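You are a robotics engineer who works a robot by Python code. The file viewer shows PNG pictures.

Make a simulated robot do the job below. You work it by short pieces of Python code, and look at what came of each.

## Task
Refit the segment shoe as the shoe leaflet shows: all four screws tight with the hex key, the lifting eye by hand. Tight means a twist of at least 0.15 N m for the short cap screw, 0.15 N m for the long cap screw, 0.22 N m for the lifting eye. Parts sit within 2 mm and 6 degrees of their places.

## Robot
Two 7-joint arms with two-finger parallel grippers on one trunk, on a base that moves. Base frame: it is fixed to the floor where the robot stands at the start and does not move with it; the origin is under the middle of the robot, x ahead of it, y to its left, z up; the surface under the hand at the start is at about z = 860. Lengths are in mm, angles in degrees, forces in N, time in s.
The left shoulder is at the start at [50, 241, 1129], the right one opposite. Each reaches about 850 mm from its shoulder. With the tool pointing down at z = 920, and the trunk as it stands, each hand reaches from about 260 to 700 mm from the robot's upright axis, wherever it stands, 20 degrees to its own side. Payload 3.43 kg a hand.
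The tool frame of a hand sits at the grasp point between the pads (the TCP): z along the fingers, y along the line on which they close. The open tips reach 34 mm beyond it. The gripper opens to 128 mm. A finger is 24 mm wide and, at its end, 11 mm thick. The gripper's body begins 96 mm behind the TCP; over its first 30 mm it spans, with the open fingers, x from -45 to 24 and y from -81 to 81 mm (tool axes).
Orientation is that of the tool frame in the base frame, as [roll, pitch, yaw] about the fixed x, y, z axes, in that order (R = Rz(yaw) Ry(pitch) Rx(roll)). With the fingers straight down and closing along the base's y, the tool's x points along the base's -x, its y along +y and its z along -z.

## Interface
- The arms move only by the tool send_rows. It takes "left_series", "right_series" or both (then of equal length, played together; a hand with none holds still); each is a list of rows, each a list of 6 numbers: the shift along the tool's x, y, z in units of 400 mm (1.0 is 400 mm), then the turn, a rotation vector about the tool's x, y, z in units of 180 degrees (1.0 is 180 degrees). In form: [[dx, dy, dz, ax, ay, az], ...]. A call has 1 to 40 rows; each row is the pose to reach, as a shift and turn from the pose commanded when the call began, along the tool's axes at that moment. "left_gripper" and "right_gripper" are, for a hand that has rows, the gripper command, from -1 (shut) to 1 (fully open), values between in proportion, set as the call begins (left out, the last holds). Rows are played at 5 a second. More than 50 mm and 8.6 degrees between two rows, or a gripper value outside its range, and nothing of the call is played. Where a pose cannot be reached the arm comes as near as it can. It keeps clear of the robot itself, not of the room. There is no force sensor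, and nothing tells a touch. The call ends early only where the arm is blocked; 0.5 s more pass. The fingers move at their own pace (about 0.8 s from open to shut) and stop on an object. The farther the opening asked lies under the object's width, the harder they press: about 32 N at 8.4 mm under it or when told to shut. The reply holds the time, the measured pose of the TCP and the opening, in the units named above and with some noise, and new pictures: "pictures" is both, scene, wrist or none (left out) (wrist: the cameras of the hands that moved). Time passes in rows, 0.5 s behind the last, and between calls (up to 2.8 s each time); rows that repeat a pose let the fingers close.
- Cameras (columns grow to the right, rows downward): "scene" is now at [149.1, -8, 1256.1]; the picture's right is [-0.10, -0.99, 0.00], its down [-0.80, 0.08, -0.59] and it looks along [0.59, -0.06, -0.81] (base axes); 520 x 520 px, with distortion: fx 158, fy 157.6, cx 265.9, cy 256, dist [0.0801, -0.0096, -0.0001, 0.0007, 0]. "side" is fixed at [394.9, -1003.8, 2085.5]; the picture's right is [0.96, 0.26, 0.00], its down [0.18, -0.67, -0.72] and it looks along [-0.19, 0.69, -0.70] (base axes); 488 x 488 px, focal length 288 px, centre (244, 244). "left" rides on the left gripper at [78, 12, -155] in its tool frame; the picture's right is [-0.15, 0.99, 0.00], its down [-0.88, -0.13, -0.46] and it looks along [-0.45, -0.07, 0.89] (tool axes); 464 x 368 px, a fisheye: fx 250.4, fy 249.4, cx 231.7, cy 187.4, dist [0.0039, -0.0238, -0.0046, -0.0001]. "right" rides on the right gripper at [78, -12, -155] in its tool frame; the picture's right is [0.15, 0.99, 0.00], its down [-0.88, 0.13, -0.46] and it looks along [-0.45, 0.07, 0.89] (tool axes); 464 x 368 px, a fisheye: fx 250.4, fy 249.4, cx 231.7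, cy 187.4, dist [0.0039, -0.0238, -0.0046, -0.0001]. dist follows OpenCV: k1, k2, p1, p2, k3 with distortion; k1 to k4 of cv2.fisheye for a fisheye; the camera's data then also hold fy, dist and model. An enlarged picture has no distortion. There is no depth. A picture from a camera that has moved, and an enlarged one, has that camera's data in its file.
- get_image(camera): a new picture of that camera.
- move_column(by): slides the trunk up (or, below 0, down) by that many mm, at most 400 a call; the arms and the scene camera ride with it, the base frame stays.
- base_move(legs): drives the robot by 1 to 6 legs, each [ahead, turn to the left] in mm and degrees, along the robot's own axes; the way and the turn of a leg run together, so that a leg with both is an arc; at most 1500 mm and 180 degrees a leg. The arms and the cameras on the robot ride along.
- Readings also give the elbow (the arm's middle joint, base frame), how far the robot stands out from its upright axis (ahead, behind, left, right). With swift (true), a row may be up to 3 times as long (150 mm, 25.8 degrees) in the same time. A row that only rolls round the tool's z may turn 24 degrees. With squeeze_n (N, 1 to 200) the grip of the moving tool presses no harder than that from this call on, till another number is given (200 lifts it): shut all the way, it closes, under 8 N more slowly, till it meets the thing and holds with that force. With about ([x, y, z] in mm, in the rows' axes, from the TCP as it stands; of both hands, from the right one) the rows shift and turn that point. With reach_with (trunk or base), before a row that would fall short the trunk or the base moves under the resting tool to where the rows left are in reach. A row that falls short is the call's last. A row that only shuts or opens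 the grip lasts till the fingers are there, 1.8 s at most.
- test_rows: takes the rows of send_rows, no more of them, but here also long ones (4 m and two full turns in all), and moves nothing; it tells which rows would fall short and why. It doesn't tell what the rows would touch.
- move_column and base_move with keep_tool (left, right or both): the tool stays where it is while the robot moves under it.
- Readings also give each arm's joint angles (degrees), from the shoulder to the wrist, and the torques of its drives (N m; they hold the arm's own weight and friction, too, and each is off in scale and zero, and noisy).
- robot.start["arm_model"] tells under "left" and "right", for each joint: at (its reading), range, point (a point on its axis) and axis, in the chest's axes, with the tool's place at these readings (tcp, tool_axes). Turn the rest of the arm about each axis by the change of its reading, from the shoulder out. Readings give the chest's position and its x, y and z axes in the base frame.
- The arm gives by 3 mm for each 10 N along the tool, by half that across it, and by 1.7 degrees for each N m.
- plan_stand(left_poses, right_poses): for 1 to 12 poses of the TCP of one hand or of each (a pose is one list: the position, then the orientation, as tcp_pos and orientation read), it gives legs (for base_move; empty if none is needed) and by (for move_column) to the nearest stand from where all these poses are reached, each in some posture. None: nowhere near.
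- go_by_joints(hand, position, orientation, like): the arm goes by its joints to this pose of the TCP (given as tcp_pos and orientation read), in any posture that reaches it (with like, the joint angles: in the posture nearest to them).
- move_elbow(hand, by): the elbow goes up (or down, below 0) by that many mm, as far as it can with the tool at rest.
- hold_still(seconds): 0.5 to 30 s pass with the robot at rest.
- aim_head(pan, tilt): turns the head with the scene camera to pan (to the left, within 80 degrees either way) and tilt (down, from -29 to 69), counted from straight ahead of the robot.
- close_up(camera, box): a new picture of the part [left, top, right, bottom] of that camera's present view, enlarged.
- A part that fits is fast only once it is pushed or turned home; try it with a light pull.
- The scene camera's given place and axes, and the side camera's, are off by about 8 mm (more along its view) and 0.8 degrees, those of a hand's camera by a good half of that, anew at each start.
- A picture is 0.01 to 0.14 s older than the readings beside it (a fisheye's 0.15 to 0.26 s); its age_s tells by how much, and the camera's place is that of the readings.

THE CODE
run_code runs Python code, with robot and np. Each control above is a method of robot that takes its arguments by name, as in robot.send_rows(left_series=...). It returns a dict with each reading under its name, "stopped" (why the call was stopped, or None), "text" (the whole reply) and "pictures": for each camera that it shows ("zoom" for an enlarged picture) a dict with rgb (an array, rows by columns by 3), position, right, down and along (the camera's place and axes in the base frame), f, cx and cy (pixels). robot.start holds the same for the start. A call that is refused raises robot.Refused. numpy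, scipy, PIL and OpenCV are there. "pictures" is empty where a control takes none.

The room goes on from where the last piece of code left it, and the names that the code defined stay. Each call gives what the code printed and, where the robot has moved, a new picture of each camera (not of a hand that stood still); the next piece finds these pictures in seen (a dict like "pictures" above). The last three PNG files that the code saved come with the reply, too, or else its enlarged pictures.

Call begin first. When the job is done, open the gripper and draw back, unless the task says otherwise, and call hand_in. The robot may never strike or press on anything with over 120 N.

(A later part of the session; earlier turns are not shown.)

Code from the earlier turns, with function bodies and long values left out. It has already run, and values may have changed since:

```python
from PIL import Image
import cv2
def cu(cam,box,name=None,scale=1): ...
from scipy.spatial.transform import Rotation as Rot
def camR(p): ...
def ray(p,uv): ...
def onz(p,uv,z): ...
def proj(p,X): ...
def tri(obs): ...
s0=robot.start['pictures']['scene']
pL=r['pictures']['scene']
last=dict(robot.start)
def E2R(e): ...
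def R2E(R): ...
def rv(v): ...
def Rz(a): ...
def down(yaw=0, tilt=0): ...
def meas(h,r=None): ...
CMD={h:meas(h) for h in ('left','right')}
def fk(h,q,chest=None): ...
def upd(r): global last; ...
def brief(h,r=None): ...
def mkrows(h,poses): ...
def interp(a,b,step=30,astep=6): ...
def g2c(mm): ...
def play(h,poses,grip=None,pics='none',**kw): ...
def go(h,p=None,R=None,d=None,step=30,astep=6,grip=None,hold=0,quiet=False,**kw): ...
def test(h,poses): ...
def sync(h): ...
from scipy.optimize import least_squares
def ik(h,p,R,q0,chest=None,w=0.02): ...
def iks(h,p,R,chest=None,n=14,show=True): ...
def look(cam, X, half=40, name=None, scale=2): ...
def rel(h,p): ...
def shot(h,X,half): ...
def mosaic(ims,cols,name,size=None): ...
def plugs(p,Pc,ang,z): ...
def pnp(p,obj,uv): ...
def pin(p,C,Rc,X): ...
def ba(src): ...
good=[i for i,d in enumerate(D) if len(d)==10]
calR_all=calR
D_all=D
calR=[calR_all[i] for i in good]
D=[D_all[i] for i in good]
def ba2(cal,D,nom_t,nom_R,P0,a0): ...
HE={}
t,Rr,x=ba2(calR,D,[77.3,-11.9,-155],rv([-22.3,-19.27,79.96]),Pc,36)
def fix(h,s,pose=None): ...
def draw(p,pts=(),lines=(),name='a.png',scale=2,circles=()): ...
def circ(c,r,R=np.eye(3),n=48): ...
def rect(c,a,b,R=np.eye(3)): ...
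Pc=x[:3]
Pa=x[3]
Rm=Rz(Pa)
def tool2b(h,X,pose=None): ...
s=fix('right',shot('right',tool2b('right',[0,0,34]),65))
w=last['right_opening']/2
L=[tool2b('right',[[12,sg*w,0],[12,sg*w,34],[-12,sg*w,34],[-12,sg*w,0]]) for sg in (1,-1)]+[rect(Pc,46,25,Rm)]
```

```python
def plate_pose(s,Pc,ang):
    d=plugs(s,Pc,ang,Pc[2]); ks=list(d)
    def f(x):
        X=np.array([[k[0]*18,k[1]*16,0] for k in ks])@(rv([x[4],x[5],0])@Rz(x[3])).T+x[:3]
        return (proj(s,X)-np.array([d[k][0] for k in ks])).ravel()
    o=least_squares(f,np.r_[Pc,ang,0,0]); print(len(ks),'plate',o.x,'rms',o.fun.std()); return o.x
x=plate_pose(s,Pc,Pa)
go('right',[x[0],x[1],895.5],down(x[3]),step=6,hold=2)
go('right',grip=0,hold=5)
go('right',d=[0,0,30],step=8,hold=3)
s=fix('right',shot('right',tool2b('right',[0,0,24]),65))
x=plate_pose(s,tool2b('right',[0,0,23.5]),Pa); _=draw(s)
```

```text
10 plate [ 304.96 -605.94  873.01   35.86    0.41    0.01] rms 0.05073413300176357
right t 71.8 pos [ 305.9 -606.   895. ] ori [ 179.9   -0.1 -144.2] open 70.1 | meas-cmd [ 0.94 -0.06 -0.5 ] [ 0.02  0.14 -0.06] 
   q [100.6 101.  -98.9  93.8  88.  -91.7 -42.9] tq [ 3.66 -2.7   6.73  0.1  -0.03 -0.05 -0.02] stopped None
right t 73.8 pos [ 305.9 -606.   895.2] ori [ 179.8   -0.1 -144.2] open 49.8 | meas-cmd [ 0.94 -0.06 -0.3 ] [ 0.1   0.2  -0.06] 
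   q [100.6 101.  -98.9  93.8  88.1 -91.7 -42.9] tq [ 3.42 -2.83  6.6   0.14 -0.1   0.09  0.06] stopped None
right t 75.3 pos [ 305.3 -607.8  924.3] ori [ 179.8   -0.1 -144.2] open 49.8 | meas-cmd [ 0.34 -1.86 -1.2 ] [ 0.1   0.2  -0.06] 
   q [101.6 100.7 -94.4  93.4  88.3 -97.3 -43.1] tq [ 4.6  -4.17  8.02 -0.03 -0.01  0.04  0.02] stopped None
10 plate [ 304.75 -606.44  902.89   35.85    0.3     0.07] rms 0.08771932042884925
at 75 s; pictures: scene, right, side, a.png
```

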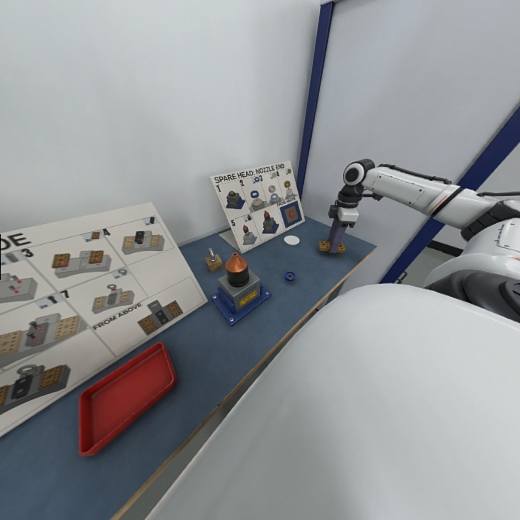

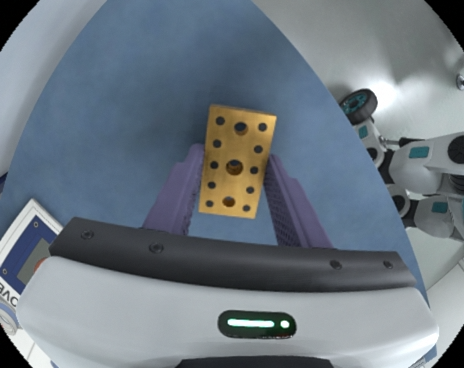

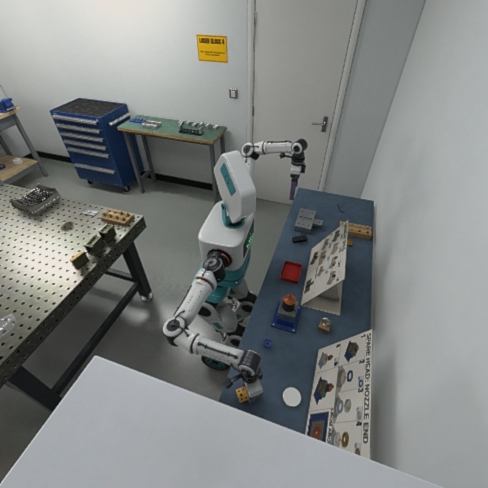

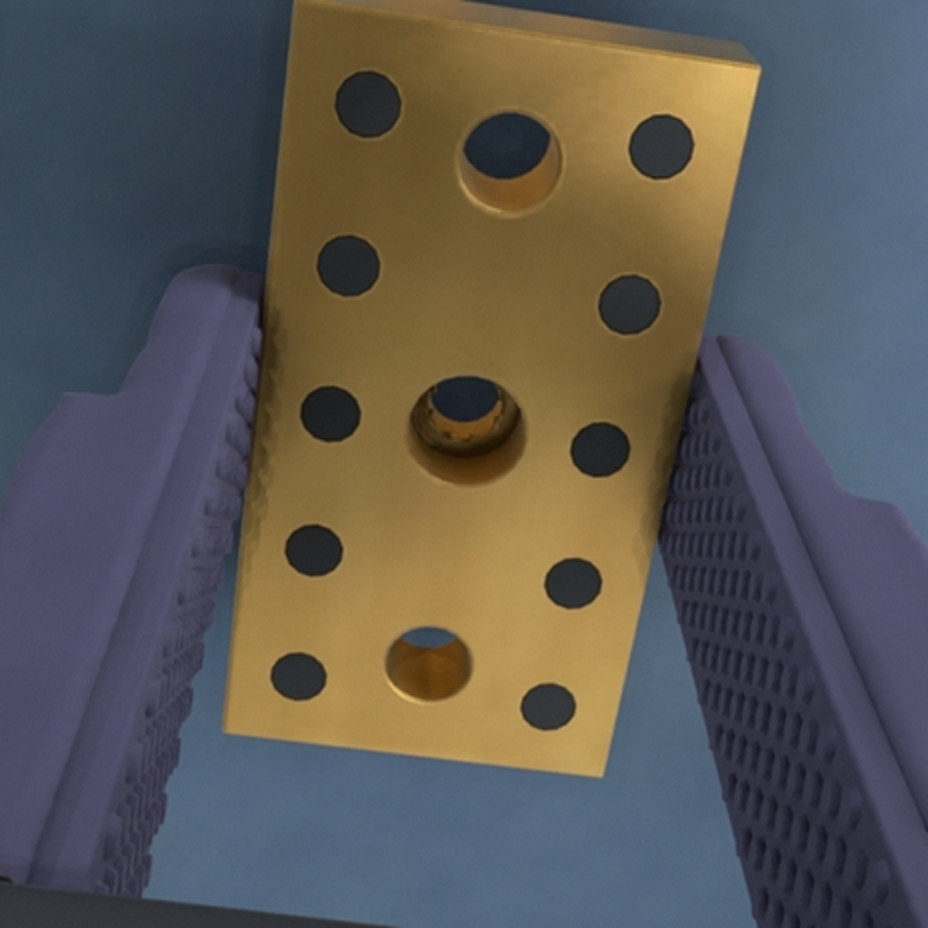

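```python
go('right',[305,-590,1000],down(20),step=15)
print('leg',onz(pL,(565/2,725/2),0),onz(pL,(575/2,720/2),0))
r=upd(robot.base_move(legs=[[-130,0]])); print(r['text']); sync('right');sync('left')
test('right',[(np.array([175,-450,1000.]),down(10)),(np.array([190,-250,1000.]),down(0))])
```

```text
right t 77.1 pos [ 304.4 -590.2 1001.3] ori [-180.     0.2 -159.9] open 0.0 | meas-cmd [-0.6 -0.2  1.3] [ 0.07 -0.19  0.1 ] 
   q [ 104.9   98.1  -83.9   94.3   89.5 -110.8  -24.1] tq [ 3.25 -4.63  6.4  -0.48 -0.07 -0.07 -0.03] stopped None
leg [ 394.04 1040.62    0.  ] [ 441.86 1054.07    0.  ]
t: 78.7
left_tcp_pos: [172.5, 377.6, 1217.4]
left_orientation: [179.9, 0.0, -179.9]
left_opening: 128.1
left_joint angles: [8.9, 132.4, 20.4, 98.5, 138.7, -107.3, 20.9]
left_joint torques: [5.62, 7.07, 3.81, -3.07, 0.06, -0.07, -0.09]
left_elbow: [-92.4, 464.5, 1349.5]
right_tcp_pos: [174.9, -589.3, 1000.9]
right_orientation: [-179.9, 0.1, -159.8]
right_opening: 0.0
right_joint angles: [104.9, 98.1, -83.9, 94.2, 89.4, -110.8, -24.2]
right_joint torques: [3.4, -4.11, 6.21, -0.16, -0.02, 0.0, -0.04]
right_elbow: [-103.2, -548.7, 1133.4]
trunk travel left (down, up): [-306.0, 95.0]
robot x, y, heading: [-128.8, 0.9, 0.2]
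stands out: [352.0, 280.0, 537.0, 660.0]
chest position: [-129.6, -0.8, 1135.3]
chest axes: [[1.0, 0.0017, 0.0003], [-0.0017, 1.0, 0.0], [-0.0003, 0.0, 1.0]]
head pan, tilt: [-44.9, 40.0]
every row is in reach
at 79 s; pictures: scene, right, left, side
```

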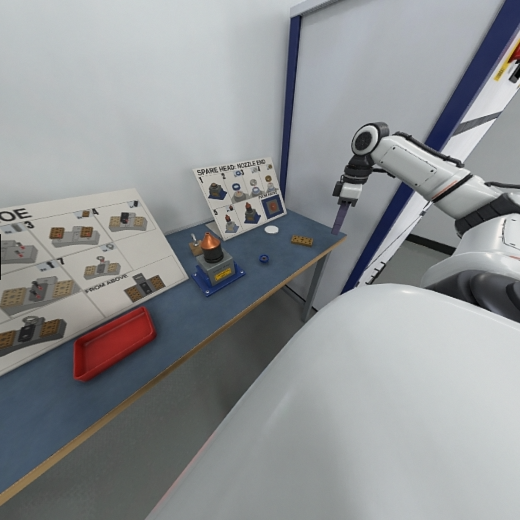

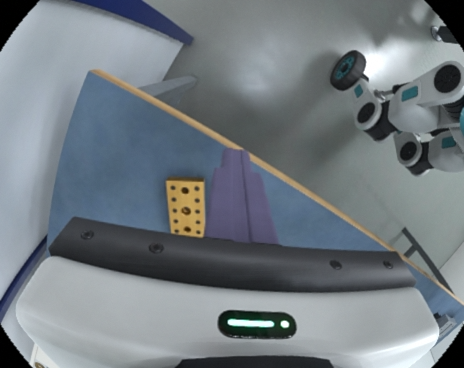

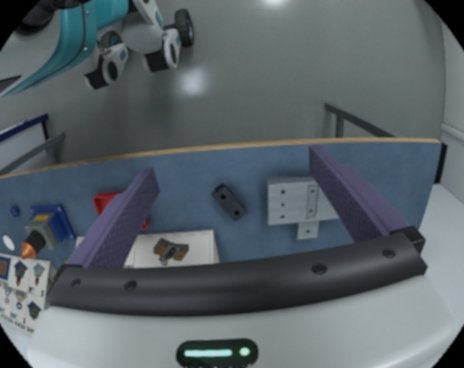

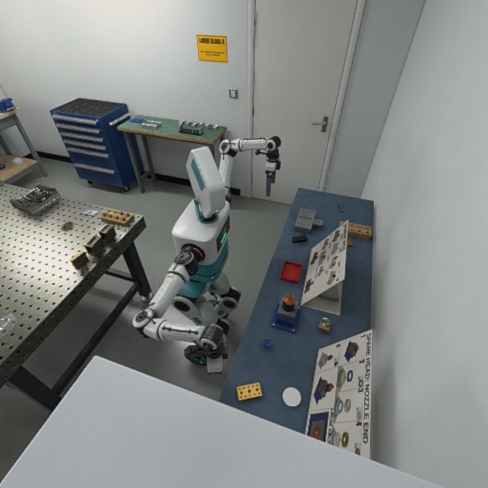

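```python
s=fix('right',shot('right',[305,-600,872],50)); _=draw(s)
print(seen['right']['position'])
p=cu('scene',[270,205,340,275],'b.png',2)
```

```text
[ 106.2 -627.4 1156.5]
at 79 s; pictures: a.png, b.png
```

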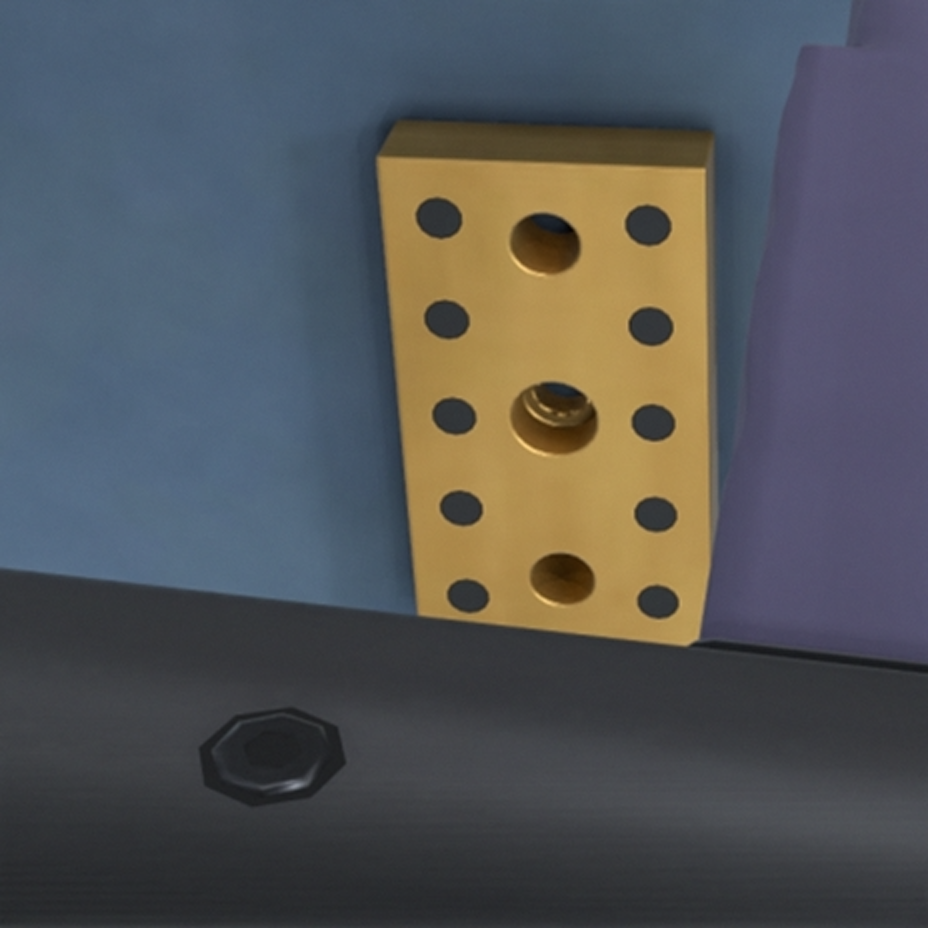

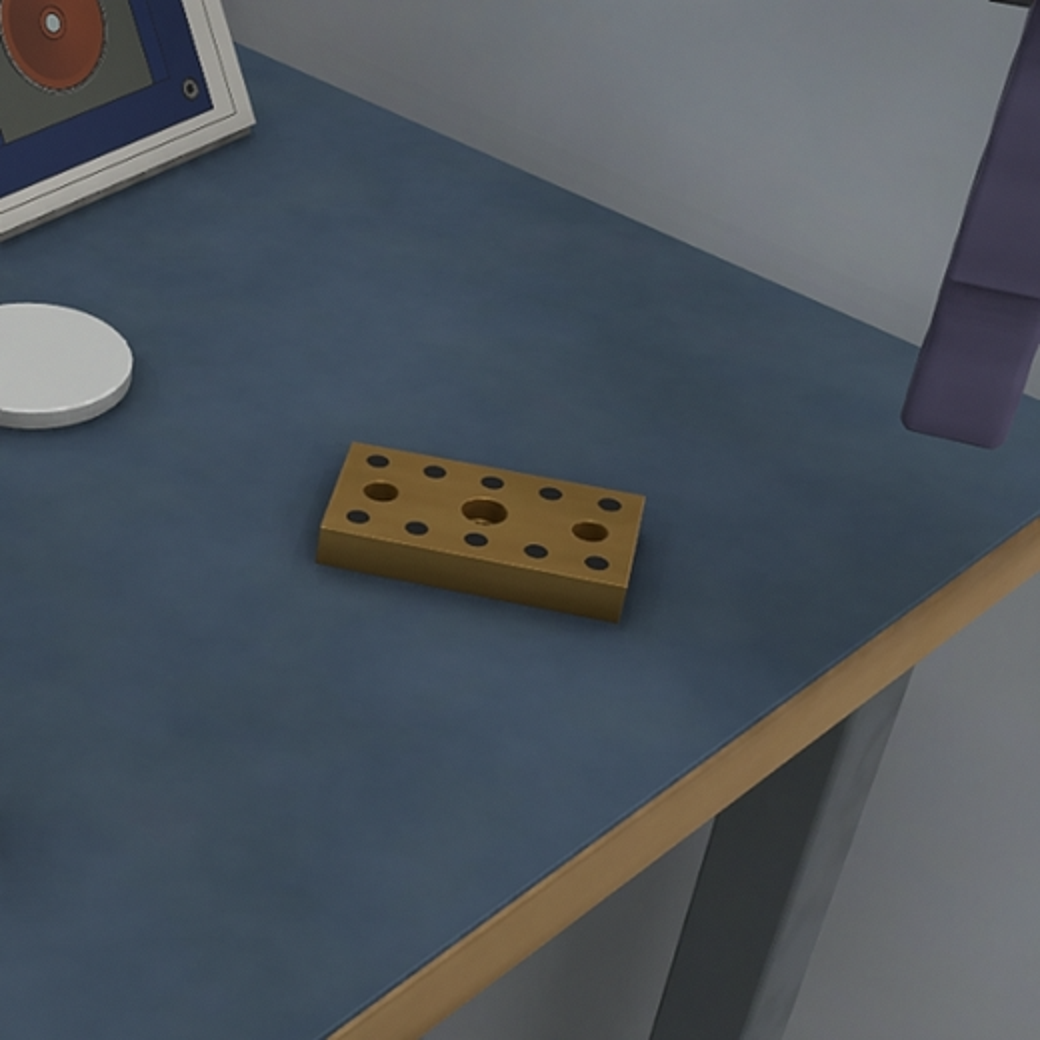

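```python
Pc=onz(s,(554/2,420/2),872); pa,pb=onz(s,(545/2,243/2),872),onz(s,(562/2,578/2),872)
Pa=np.degrees(np.arctan2(*(pb-pa)[1::-1])); print(Pc,Pa)
x=plate_pose(s,Pc,Pa)
r=upd(robot.base_move(legs=[[130,0]])); sync('right');sync('left'); print(r['robot x, y, heading'])
go('right',[x[0],x[1],915],down(x[3]),grip=70,hold=3)
s=fix('right',shot('right',tool2b('right',[0,0,40]),68))
x=plate_pose(s,x[:3],x[3]);_=draw(s,lines=[rect(x[:3],46,25,Rz(x[3])),rect(x[:3]-[0,0,14],46,25,Rz(x[3]))])
```

```text
[ 302.55 -593.98  872.  ] 25.99689829699846
10 plate [ 301.3  -594.43  873.61   26.05    0.2    -0.07] rms 0.017871847076563807
[-3.7, -0.1, 0.1]
right t 81.7 pos [ 300.  -593.1  915.7] ori [ 179.8   -0.3 -154. ] open 70.2 | meas-cmd [-1.3   1.33  0.7 ] [ 0.05  0.36 -0.05] 
   q [ 97.1 101.9 -92.4  96.9  89.1 -95.  -30.7] tq [ 3.58 -1.8   6.56 -0.14  0.   -0.06  0.02] stopped None
10 plate [ 303.23 -596.75  871.9    26.12    0.27   -0.3 ] rms 0.04611238852002774
at 82 s; pictures: scene, right, left, side, a.png
```

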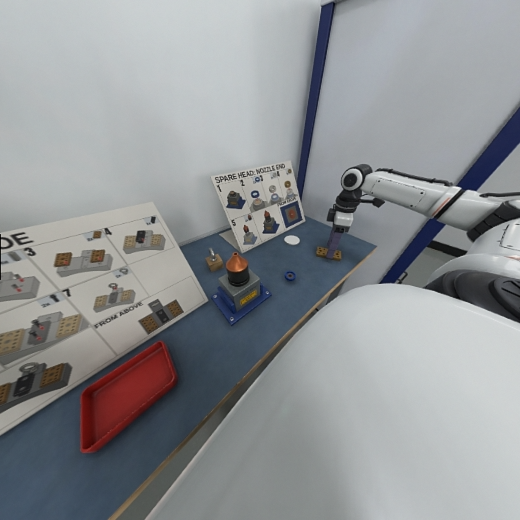

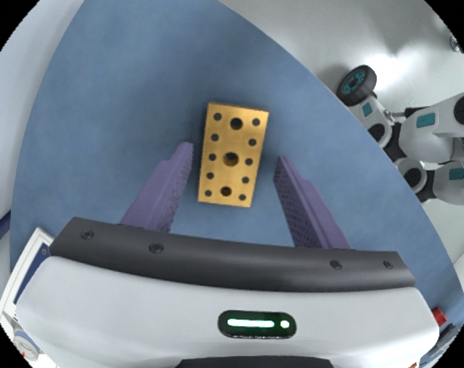

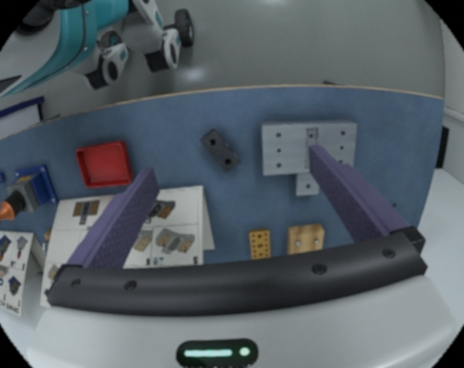

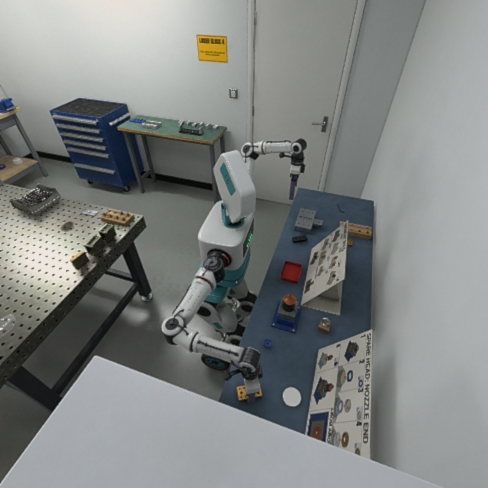

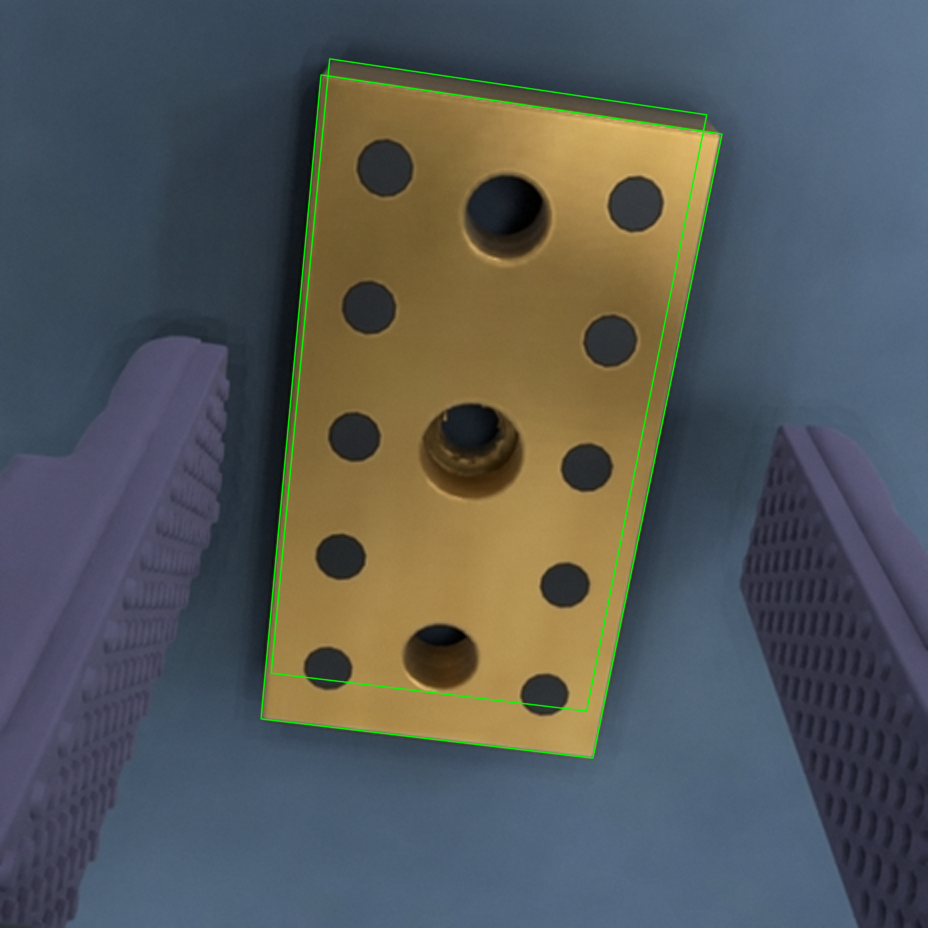

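```python
def inhand_plate(h,show=False):
    s=fix(h,shot(h,tool2b(h,[0,0,22]),68))
    tp,tR=CMD[h]; ang=np.degrees(np.arctan2(-tR[1,0],-tR[0,0]))
    x=plate_pose(s,tool2b(h,[0,0,21]),ang)
    l=tR.T@(x[:3]-tp); print('  in tool',l,'dyaw',x[3]-ang,'open',last[h+'_opening'])
    if show: draw(s)
    return l,x
go('right',[x[0],x[1],x[2]+21],down(x[3]),step=6,hold=2)
go('right',grip=0,hold=5)
inhand_plate('right')
go('right',d=[0,0,6],step=3,hold=3)
inhand_plate('right')
upd(robot.hold_still(seconds=5)); inhand_plate('right')
a=x[3]
go('right',d=[0,15,0],R=down(a-16),step=15,astep=4); inhand_plate('right')
go('right',d=[0,30,0],R=down(a),step=30,astep=8); inhand_plate('right')
go('right',d=[0,0,10],step=10); inhand_plate('right')
go('right',d=[0,0,-10],step=10); inhand_plate('right')
```

```text
right t 83.0 pos [ 304.5 -596.2  894.7] ori [ 179.9   -0.3 -154. ] open 69.8 | meas-cmd [1.27 0.55 1.8 ] [-0.04  0.31 -0.12] 
   q [ 95.1 101.5 -94.9  95.9  88.9 -90.5 -31.2] tq [ 3.25 -1.71  6.37  0.13 -0.11  0.15  0.03] stopped None
right t 84.8 pos [ 304.3 -596.4  894.7] ori [ 180.     0.3 -153.8] open 49.9 | meas-cmd [1.07 0.35 1.8 ] [ 0.13 -0.27  0.08] 
   q [ 95.1 101.9 -94.8  96.   89.2 -90.1 -31.9] tq [ 2.16 -2.6   5.62 -0.03 -0.08 -0.46  0.12] stopped None
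10 plate [ 303.73 -596.81  871.91   25.97    0.07    0.23] rms 0.06266894870200632
  in tool [-0.42 -0.27 20.99] dyaw -0.150656798687276 open 49.9
right t 85.9 pos [ 303.8 -597.5  896.8] ori [ 179.8    0.2 -153.8] open 49.9 | meas-cmd [ 0.57 -0.75 -2.1 ] [ 0.27 -0.09  0.08] 
   q [ 95.2 101.9 -94.2  96.   89.2 -90.9 -31.9] tq [ 4.76 -1.59  8.18 -0.2  -0.04 -0.02  0.  ] stopped None
10 plate [ 303.69 -596.8   878.04   25.97    0.08    0.25] rms 0.0639961826629953
  in tool [-0.38 -0.25 20.86] dyaw -0.14577751072271994 open 49.9
10 plate [ 303.69 -596.8   878.03   25.97    0.09    0.25] rms 0.06921472665751677
  in tool [-0.39 -0.25 20.87] dyaw -0.14997110059730545 open 49.9
right t 92.1 pos [ 302.7 -582.9  899.7] ori [-180.    0. -170.] open 49.9 | meas-cmd [-0.53 -1.15  0.8 ] [-0.   -0.   -0.12] 
   q [ 95.  102.1 -93.1  98.9  89.4 -92.  -13.1] tq [ 3.87 -2.24  8.32 -0.54  0.04 -0.13 -0.05] stopped None
10 plate [ 303.62 -581.91  878.2     9.96    0.17    0.23] rms 0.06915480464267185
  in tool [-0.35 -0.23 20.7 ] dyaw -0.1586644802120052 open 49.9
right t 93.1 pos [ 301.4 -553.4  899. ] ori [ 179.9   -0.1 -153.7] open 49.9 | meas-cmd [-1.83 -1.65  0.1 ] [0.05 0.13 0.18] 
   q [ 93.8 102.7 -92.3 105.5  89.6 -91.7 -23.3] tq [ 4.81 -1.28  8.34 -0.08  0.01 -0.08  0.05] stopped None
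10 plate [ 303.69 -551.83  878.04   25.96    0.06    0.29] rms 0.08617284044747595
  in tool [-0.38 -0.28 20.86] dyaw -0.1536057683707419 open 49.9
right t 93.8 pos [ 302.7 -553.2  909.7] ori [ 179.9    0.  -153.8] open 49.9 | meas-cmd [-0.53 -1.45  0.8 ] [0.09 0.04 0.08] 
   q [ 94.3 102.7 -90.8 105.3  90.  -93.6 -23.4] tq [ 4.65 -2.24  8.3  -0.44  0.09 -0.12 -0.04] stopped None
10 plate [ 303.66 -551.82  888.1    25.97    0.07    0.29] rms 0.08861520230569696
  in tool [-0.35 -0.25 20.8 ] dyaw -0.14726416602845305 open 49.9
right t 94.3 pos [ 304.  -551.9  899. ] ori [ 179.9    0.  -153.8] open 49.9 | meas-cmd [ 0.77 -0.15  0.1 ] [0.09 0.04 0.08] 
   q [ 93.4 102.4 -91.9 105.3  89.7 -91.6 -23.2] tq [ 4.18 -1.76  8.18 -0.46 -0.08 -0.15  0.02] stopped None
10 plate [ 303.66 -551.78  878.18   25.97    0.08    0.25] rms 0.08578225410712745
  in tool [-0.37 -0.22 20.72] dyaw -0.1424105735769139 open 49.9
at 94 s; pictures: scene, right, side, 140_zoom.png, 143_zoom.png, 146_zoom.png
```

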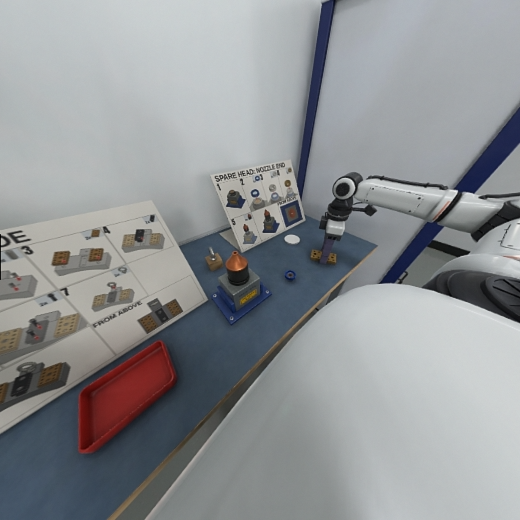

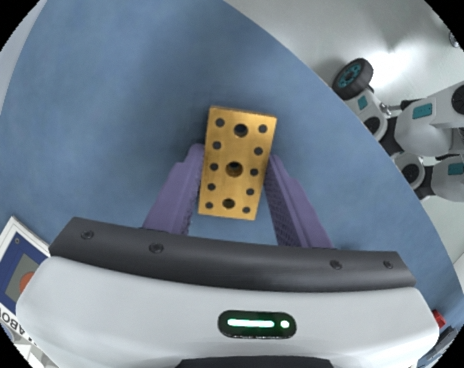

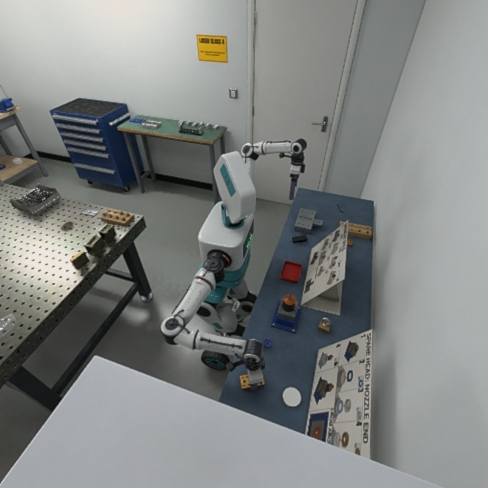

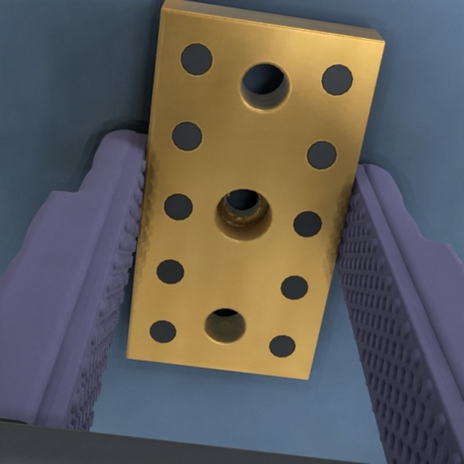

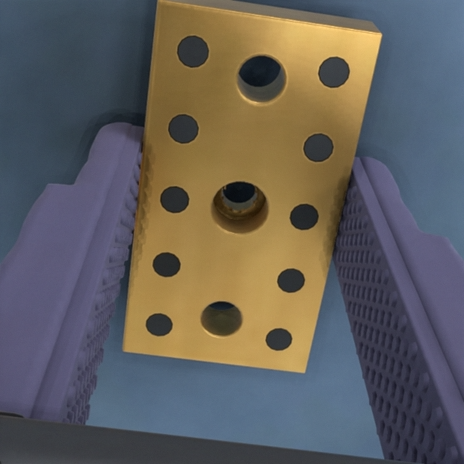

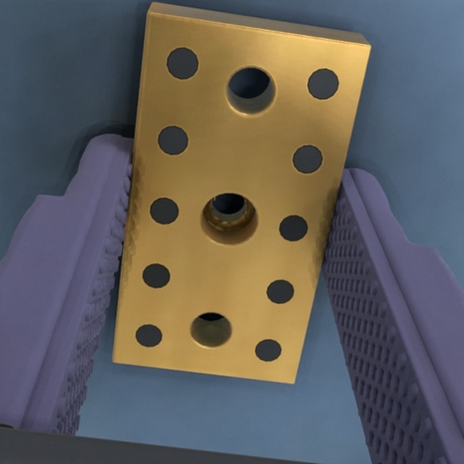

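```python
for n,uv,z in [('blue FL',(304,277),868),('blue FR',(357,277),868),('blue BL',(298,245),868),('ring',(395,271),868),('tray FL',(205,289),880),('tray FR',(254,288),880),('tray BL',(209,255),880),('edge',(330,320),859),('edge',(200,325),859),('edge',(100,333),859),('edge',(420,318),859),('keyF',(122,293),880)]:
    print(n,onz(s0,uv,z))
r=upd(robot.aim_head(pan=-20,tilt=50)); pp=r['pictures']['scene']
p=cu('scene',[180,180,380,380],'a.png',2)
test('right',[(np.array([275,-450,915.]),down(0)),(np.array([280,-300,915.]),down(0)),(np.array([285,-200,915.]),down(0)),(np.array([295,-50,915.]),down(0)),(np.array([310,100,915.]),down(0)),(np.array([340,210,915.]),down(0))])
```

```text
blue FL [ 349.42 -133.98  868.  ]
blue FR [ 336.34 -274.98  868.  ]
blue BL [ 464.68 -143.18  868.  ]
ring [ 345.43 -381.58  868.  ]
tray FL [335.43 127.77 880.  ]
tray FR [324.74   4.76 880.  ]
tray BL [443.45 129.97 880.  ]
edge [ 236.52 -168.63  859.  ]
edge [256.37 134.39 859.  ]
edge [268.21 341.86 859.  ]
edge [ 226.57 -371.01  859.  ]
keyF [348.07 319.37 880.  ]
right hand would fall short: row 6 (row 6: the arm would meet the robot's body; short by 36.0 mm and 0.0 degrees; no clear posture reaches the last pose from here; it does with the tool turned by [11.0, 11.0, 0.0] degrees about the base axes; with reach_with the robot looks for a place from which the rows are in reach)
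at 96 s; pictures: scene, side, a.png
```

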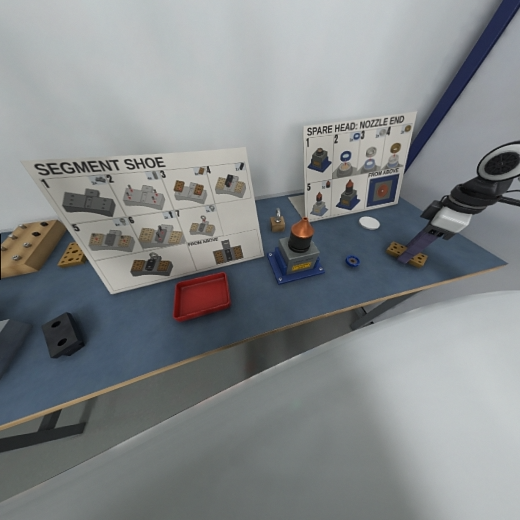

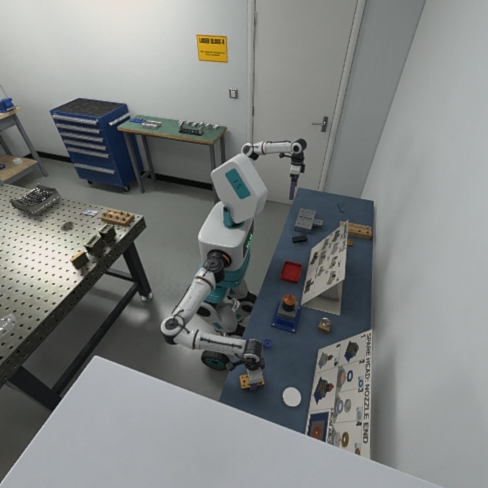

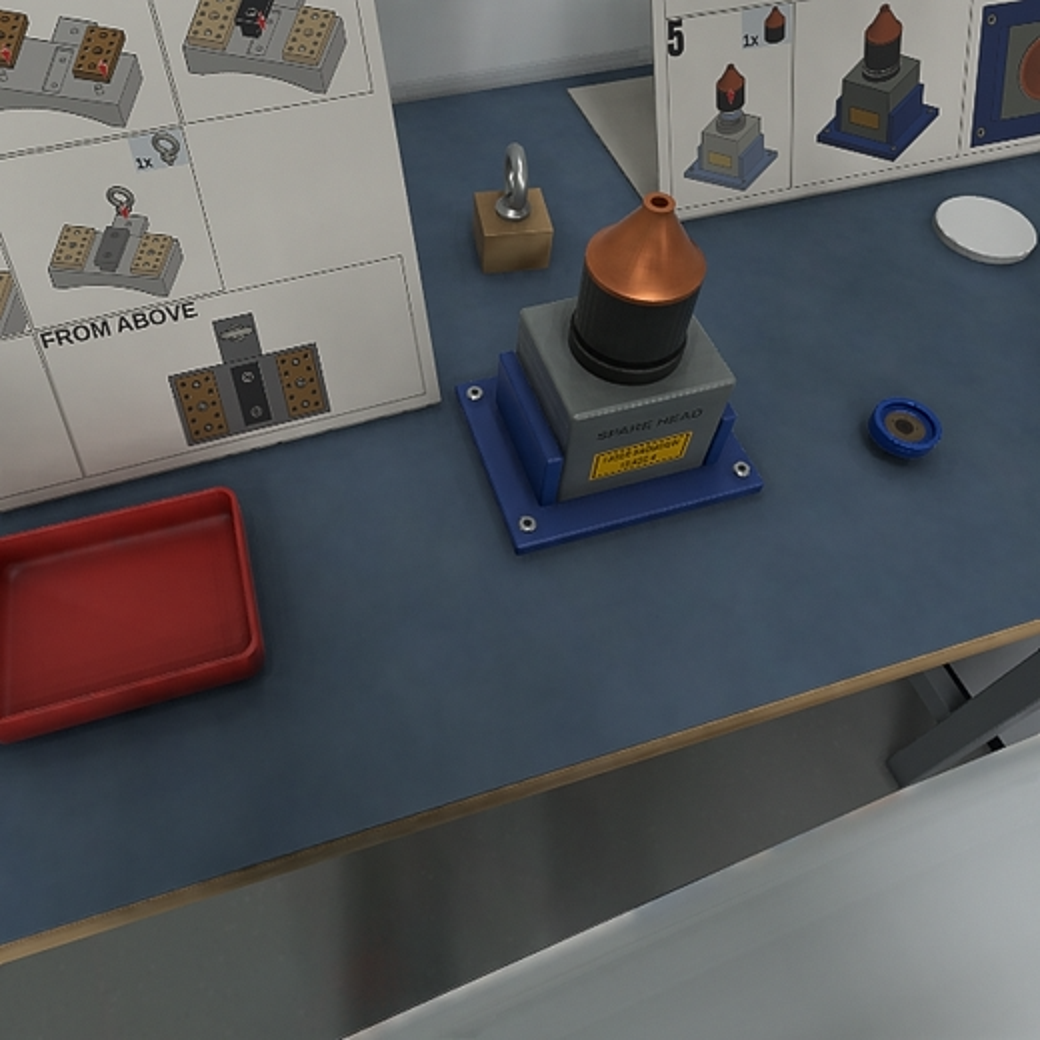

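```python
base=[(np.array([275,-450,918.]),down(0)),(np.array([280,-300,918.]),down(0)),(np.array([285,-200,918.]),down(0)),(np.array([300,-70,918.]),down(0)),(np.array([330,-40,935.]),down(0))]
for end in ([380,190],[400,185],[360,180]):
    test('right',base+[(np.array([end[0],80,935.]),down(0)),(np.array(end+[935.]),down(0)),(np.array(end+[893.]),down(0))])
```

```text
right hand would fall short: row 7, 8 (row 7: the arm would meet the robot's body; short by 19.0 mm and 0.0 degrees; no clear posture reaches the last pose from here; it does with the tool turned by [11.0, 11.0, 0.0] degrees about the base axes; with reach_with the robot looks for a place from which the rows are in reach)
right hand would fall short: row 7, 8 (row 7: the arm would meet the robot's body; short by 18.0 mm and 0.0 degrees; no clear posture reaches the last pose from here; it does with the tool turned by [11.0, 11.0, 0.0] degrees about the base axes; with reach_with the robot looks for a place from which the rows are in reach)
right hand would fall short: row 7, 8 (row 7: the arm would meet the robot's body; short by 6.0 mm and 0.0 degrees; no clear posture reaches the last pose from here; it does with the tool turned by [11.0, 11.0, 0.0] degrees about the base axes; with reach_with the robot looks for a place from which the rows are in reach)
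at 96 s; pictures: scene, side
```

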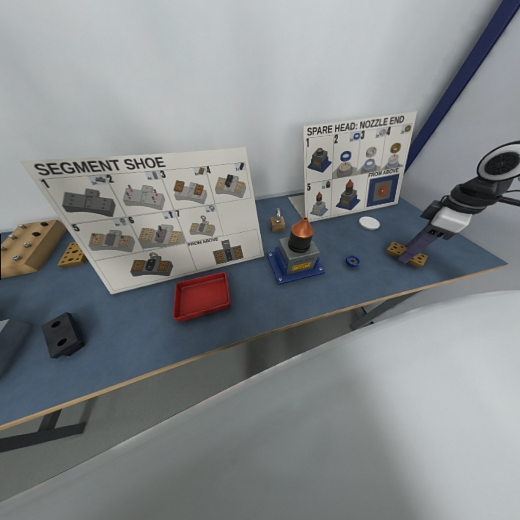

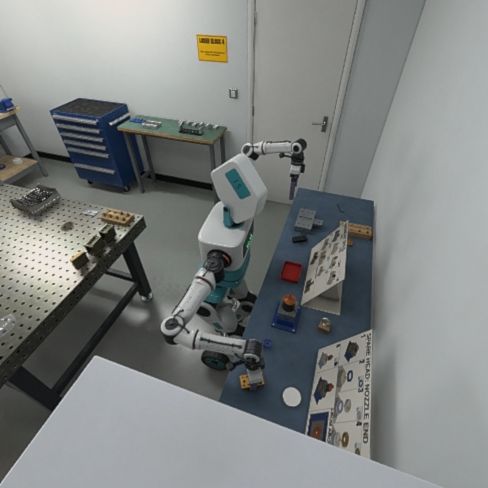

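```python
def held(h,lo):
    o=last[h+'_opening']
    if o<lo or last['stopped']: raise Exception(f'lost or stopped: {o} {last["stopped"]}')
go('right',[275,-480,912],down(0),step=15,astep=4);held('right',45)
go('right',[272,-380,912],step=20);held('right',45)
go('right',[278,-290,912],step=20);held('right',45)
go('right',[284,-130,912],step=20);held('right',45)
go('right',[300,-65,912],step=20,hold=2);held('right',45)
l,x=inhand_plate('right',True)
```

```text
right t 97.4 pos [ 275.6 -480.8  911.4] ori [-179.9   -0.2 -179.8] open 49.9 | meas-cmd [ 0.6 -0.8 -0.6] [-0.1  0.2  0.2] 
   q [ 95.6 106.4 -91.  122.2  91.  -94.7  15.9] tq [ 3.62 -1.84  7.47 -0.78  0.03 -0.13 -0.03] stopped None
right t 99.1 pos [ 266.1 -380.9  911.7] ori [179.9  -1.3 179.8] open 49.9 | meas-cmd [-5.9 -0.9 -0.3] [ 0.1  1.3 -0.2] 
   q [ 93.1  98.4 -88.7 136.1  93.7 -94.4  38.1] tq [ 6.35 -3.29  8.72 -2.39 -1.32  3.23 -0.08] stopped None
right t 100.5 pos [ 276.5 -289.3  913. ] ori [ 179.7   -0.1 -179.9] open 49.9 | meas-cmd [-1.5  0.7  1. ] [0.3 0.1 0.1] 
   q [ 91.4  81.3 -86.5 142.5  94.2 -92.6  61.5] tq [ 6.05 -0.48  6.09 -1.24  0.05  0.07 -0.03] stopped None
right t 102.8 pos [ 284.2 -130.4  912.9] ori [179.8  -0.1 180. ] open 49.9 | meas-cmd [ 0.2 -0.4  0.9] [ 0.2  0.1 -0. ] 
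   q [ 95.1  41.9 -90.5 137.2  94.8 -88.9  95.3] tq [ 9.32 -0.57  6.55 -0.71 -0.09  0.1  -0.06] stopped None
right t 104.1 pos [301.3 -66.8 913.4] ori [ 179.7   -0.1 -179.9] open 49.9 | meas-cmd [ 1.3 -1.8  1.4] [0.3 0.1 0.1] 
   q [ 94.5  27.6 -90.1 127.3  94.4 -88.9  99.7] tq [11.16 -0.08  7.28 -0.78 -0.01  0.09 -0.05] stopped None
10 plate [300.36 -65.23 891.28  -0.17   0.16   0.24] rms 0.07391868842556132
  in tool [-0.36 -0.23 20.72] dyaw -0.17340190714220166 open 49.9
at 104 s; pictures: scene, right, side, a.png
```

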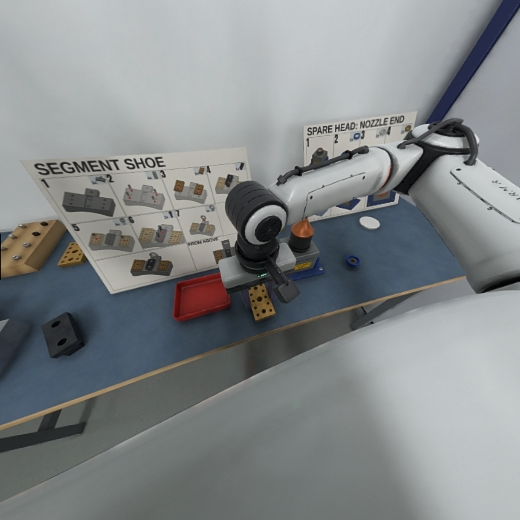

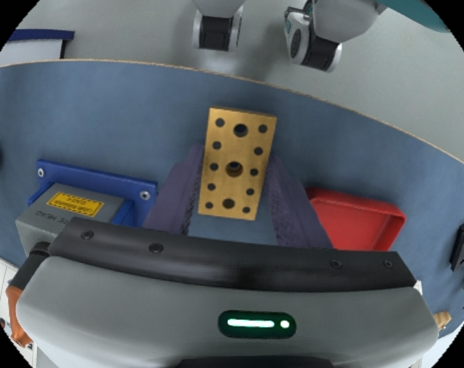

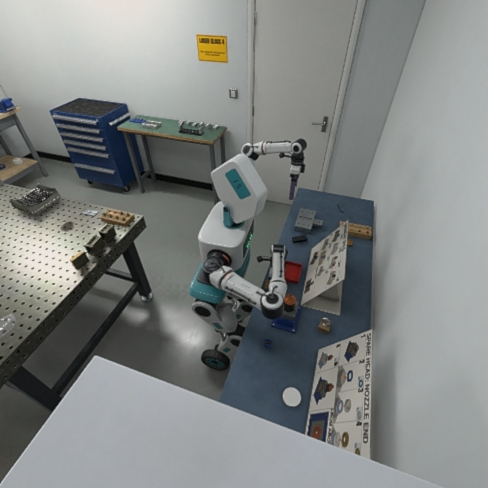

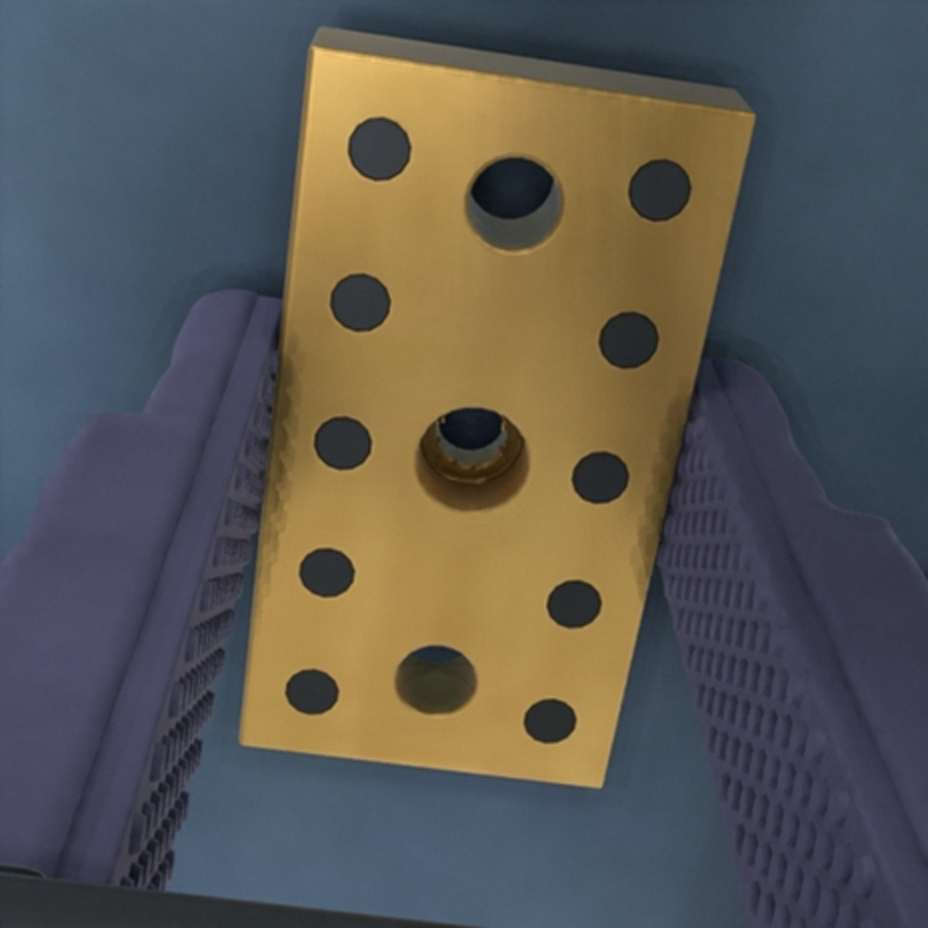

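```python
p_old=p
p=cu('scene',[180,180,380,380])
mosaic([p_old['rgb'][160:260,400:500],p['rgb'][160:260,400:500]],2,'a.png',500)
print(p_old['position'],p['position'], onz(p_old,(905/2,425/2),880))
go('right',[302,-62,897],step=6,hold=1)
go('right',[302,-62,893.5],step=2,hold=2)
go('right',grip=66,hold=4)
go('right',d=[0,0,60],step=15)
```

```text
[ 147.3  -28.4 1263.3] [ 147.2  -28.1 1262.9] [ 342.39 -377.22  880.  ]
right t 105.1 pos [301.9 -62.7 898.3] ori [ 179.7   -0.1 -179.9] open 49.9 | meas-cmd [-0.1 -0.7  1.3] [0.3 0.1 0.1] 
   q [ 92.9  26.9 -91.8 126.9  91.8 -87.8 100. ] tq [11.51 -0.17  7.41 -0.28  0.05 -0.04  0.02] stopped None
right t 105.9 pos [302.1 -62.5 894.9] ori [ 179.7   -0.1 -179.9] open 49.9 | meas-cmd [ 0.1 -0.5  1.4] [0.3 0.1 0.1] 
   q [ 92.5  26.9 -92.2 126.8  91.2 -87.5 100. ] tq [10.77 -0.06  7.22 -0.61 -0.01 -0.04  0.02] stopped None
right t 107.5 pos [301.  -62.4 894.8] ori [ 179.7   -0.1 -179.9] open 65.6 | meas-cmd [-1.  -0.4  1.3] [0.3 0.1 0.1] 
   q [ 92.5  26.8 -92.2 126.9  91.2 -87.5 100.1] tq [ 9.72 -0.39  5.79 -0.48  0.01 -0.01  0.  ] stopped None
right t 108.7 pos [302.3 -62.9 955.8] ori [ 179.7    0.  -179.9] open 65.6 | meas-cmd [ 0.3 -0.9  2.3] [0.3 0.  0.1] 
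   q [ 98.7  27.1 -85.6 125.6 101.2 -92.   99.1] tq [ 9.85 -0.92  5.55 -1.7   0.03 -0.04  0.01] stopped None
at 109 s; pictures: scene, right, side, a.png
```

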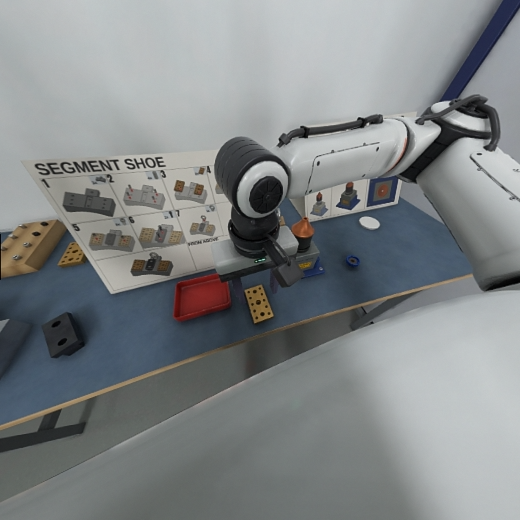

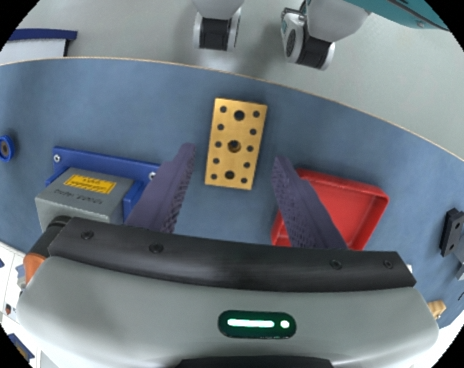

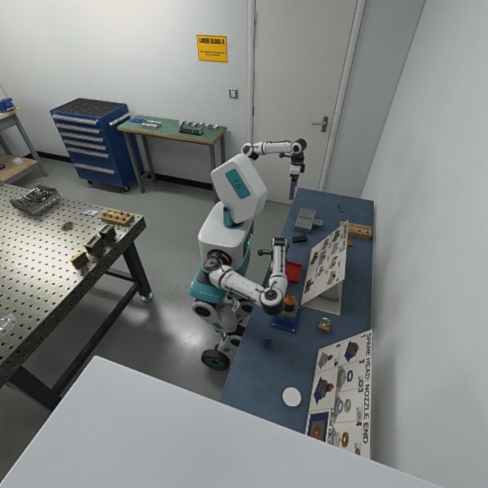

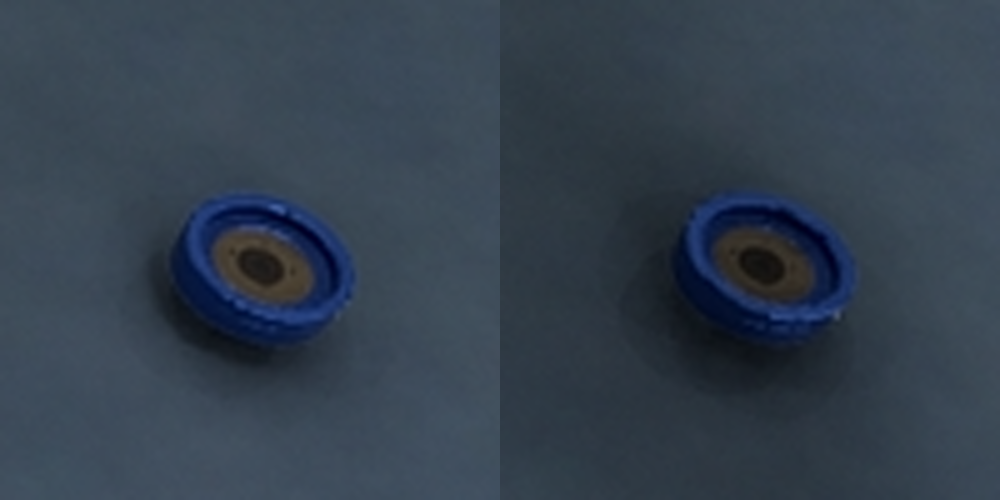

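```python
go('right',[295,-70,1110])
go('right',[290,-300,1100])
Pc=np.array([302,-63,872.5])
test('left',[(np.array([310,300,1080.]),down(0)),(np.array([310,100,1000.]),down(0)),(np.array([302,-62,960.]),down(0)),(np.array([302,-62,894.]),down(0))])
```

```text
right t 110.5 pos [ 292.2  -71.5 1112.5] ori [ 179.7   -0.1 -179.9] open 65.6 | meas-cmd [-2.8 -1.5  2.5] [0.3 0.1 0.1] 
   q [ 117.8   26.5  -75.1  113.2  124.7 -103.    94.4] tq [ 8.69 -0.91  5.17 -3.24 -0.04  0.06  0.04] stopped None
right t 112.6 pos [ 290.4 -299.6 1100.4] ori [ 179.5   -0.1 -179.9] open 65.6 | meas-cmd [0.4 0.4 0.4] [0.5 0.1 0.1] 
   q [ 122.1   71.3  -80.7  123.8  123.6 -115.2   61.4] tq [ 6.03 -4.9   4.43 -3.02 -0.05 -0.13  0.04] stopped None
left hand would fall short: row 3, 4 (row 3: joint 1, 2 at its end (1 is at the shoulder); short by 161.0 mm and 0.0 degrees; another posture of the arm reaches the last pose; with reach_with the robot looks for a place from which the rows are in reach)
at 113 s; pictures: scene, right, side
```

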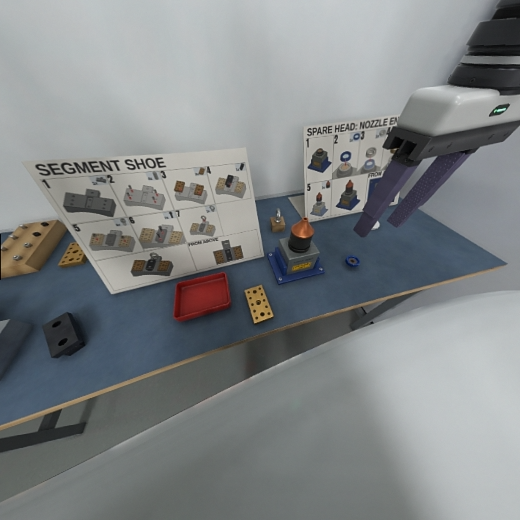

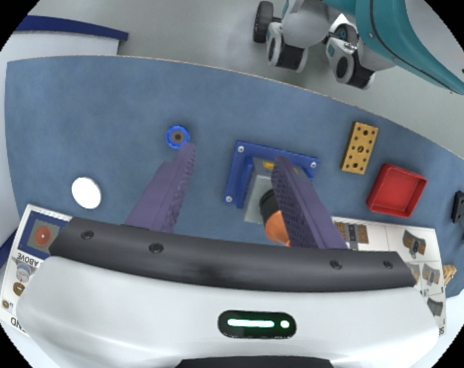

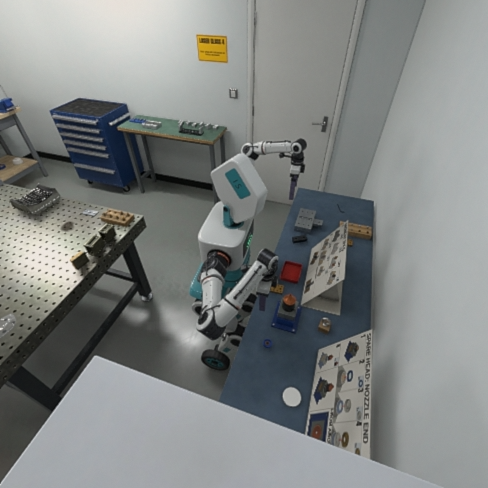

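```python
go('left',[320,400,1060],down(0))
go('left',[330,400,1000],down(0))
print(last['left_elbow'])
o=iks('left',[330,400,1000],down(0))
print()
o=iks('left',[302,-62,900],down(0))
```

```text
left t 114.2 pos [ 320.1  400.5 1059.2] ori [ 180.     0.  -179.8] open 128.1 | meas-cmd [ 0.1  0.5 -0.8] [-0.  -0.   0.2] 
   q [  9.2 117.1   6.2 116.6 121.1 -91.5  26.2] tq [ 6.39  7.64  4.62 -2.26 -0.04 -0.03 -0.03] stopped None
left t 115.2 pos [328.6 401.1 998.6] ori [ 180.    -0.1 -179.8] open 128.1 | meas-cmd [-1.4  1.1 -1.4] [-0.   0.1  0.2] 
   q [  4.5 113.3   2.3 120.  113.7 -84.5  28.3] tq [ 6.58  8.17  5.24 -1.73  0.03  0.   -0.03] stopped None
[55.5, 525.0, 1256.3]
24 [  3. 109.   7. 120. 111. -89.  30.] elbow [  61.  535. 1234.]
21 [   4.  112.    4.  120.  -67.   86. -151.] elbow [  59.  528. 1251.]
15 [  3. 132.  -8. 120. 127. -68.  18.] elbow [  57.  474. 1338.]
11 [ -38.   95.   57.  120.  -77.  104. -145.] elbow [  81.  549. 1158.]
10 [ 155.  -12.  137.  120. -148.  -53.  -59.] elbow [ 192.  191. 1403.]
2 [  54.   83.  -30.  120.   99. -113.   36.] elbow [  97.  548. 1117.]
1 [163.  -1. 146. 120.  14.  48. 137.] elbow [ 154.  245. 1424.]
0 [ 140.  -23.  122.  120. -129.  -65.  -75.] elbow [ 242.  136. 1351.]
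0 [ 140.  -23.  122.  120. -129.  -65.  -75.] elbow [ 242.  136. 1351.]

25 [ 91.   2. -90. 107. -89.  90. -75.] elbow [ 358.  233. 1138.]
24 [101.   1. -98. 107. -81.  79. -76.] elbow [ 353.  230. 1190.]
16 [ 82.   1. -83. 107.  84. -99. 104.] elbow [ 355.  230. 1090.]
8 [ 138.  -15. -127.  107.  142.  -43.   80.] elbow [ 253.  148. 1345.]
4 [  71.   -1.  -74.  107.   75. -111.  102.] elbow [ 342.  218. 1035.]
0 [  66.   -2.  -70.  107.   71. -115.  101.] elbow [ 334.  211. 1015.]
at 115 s; pictures: scene, left, side
```

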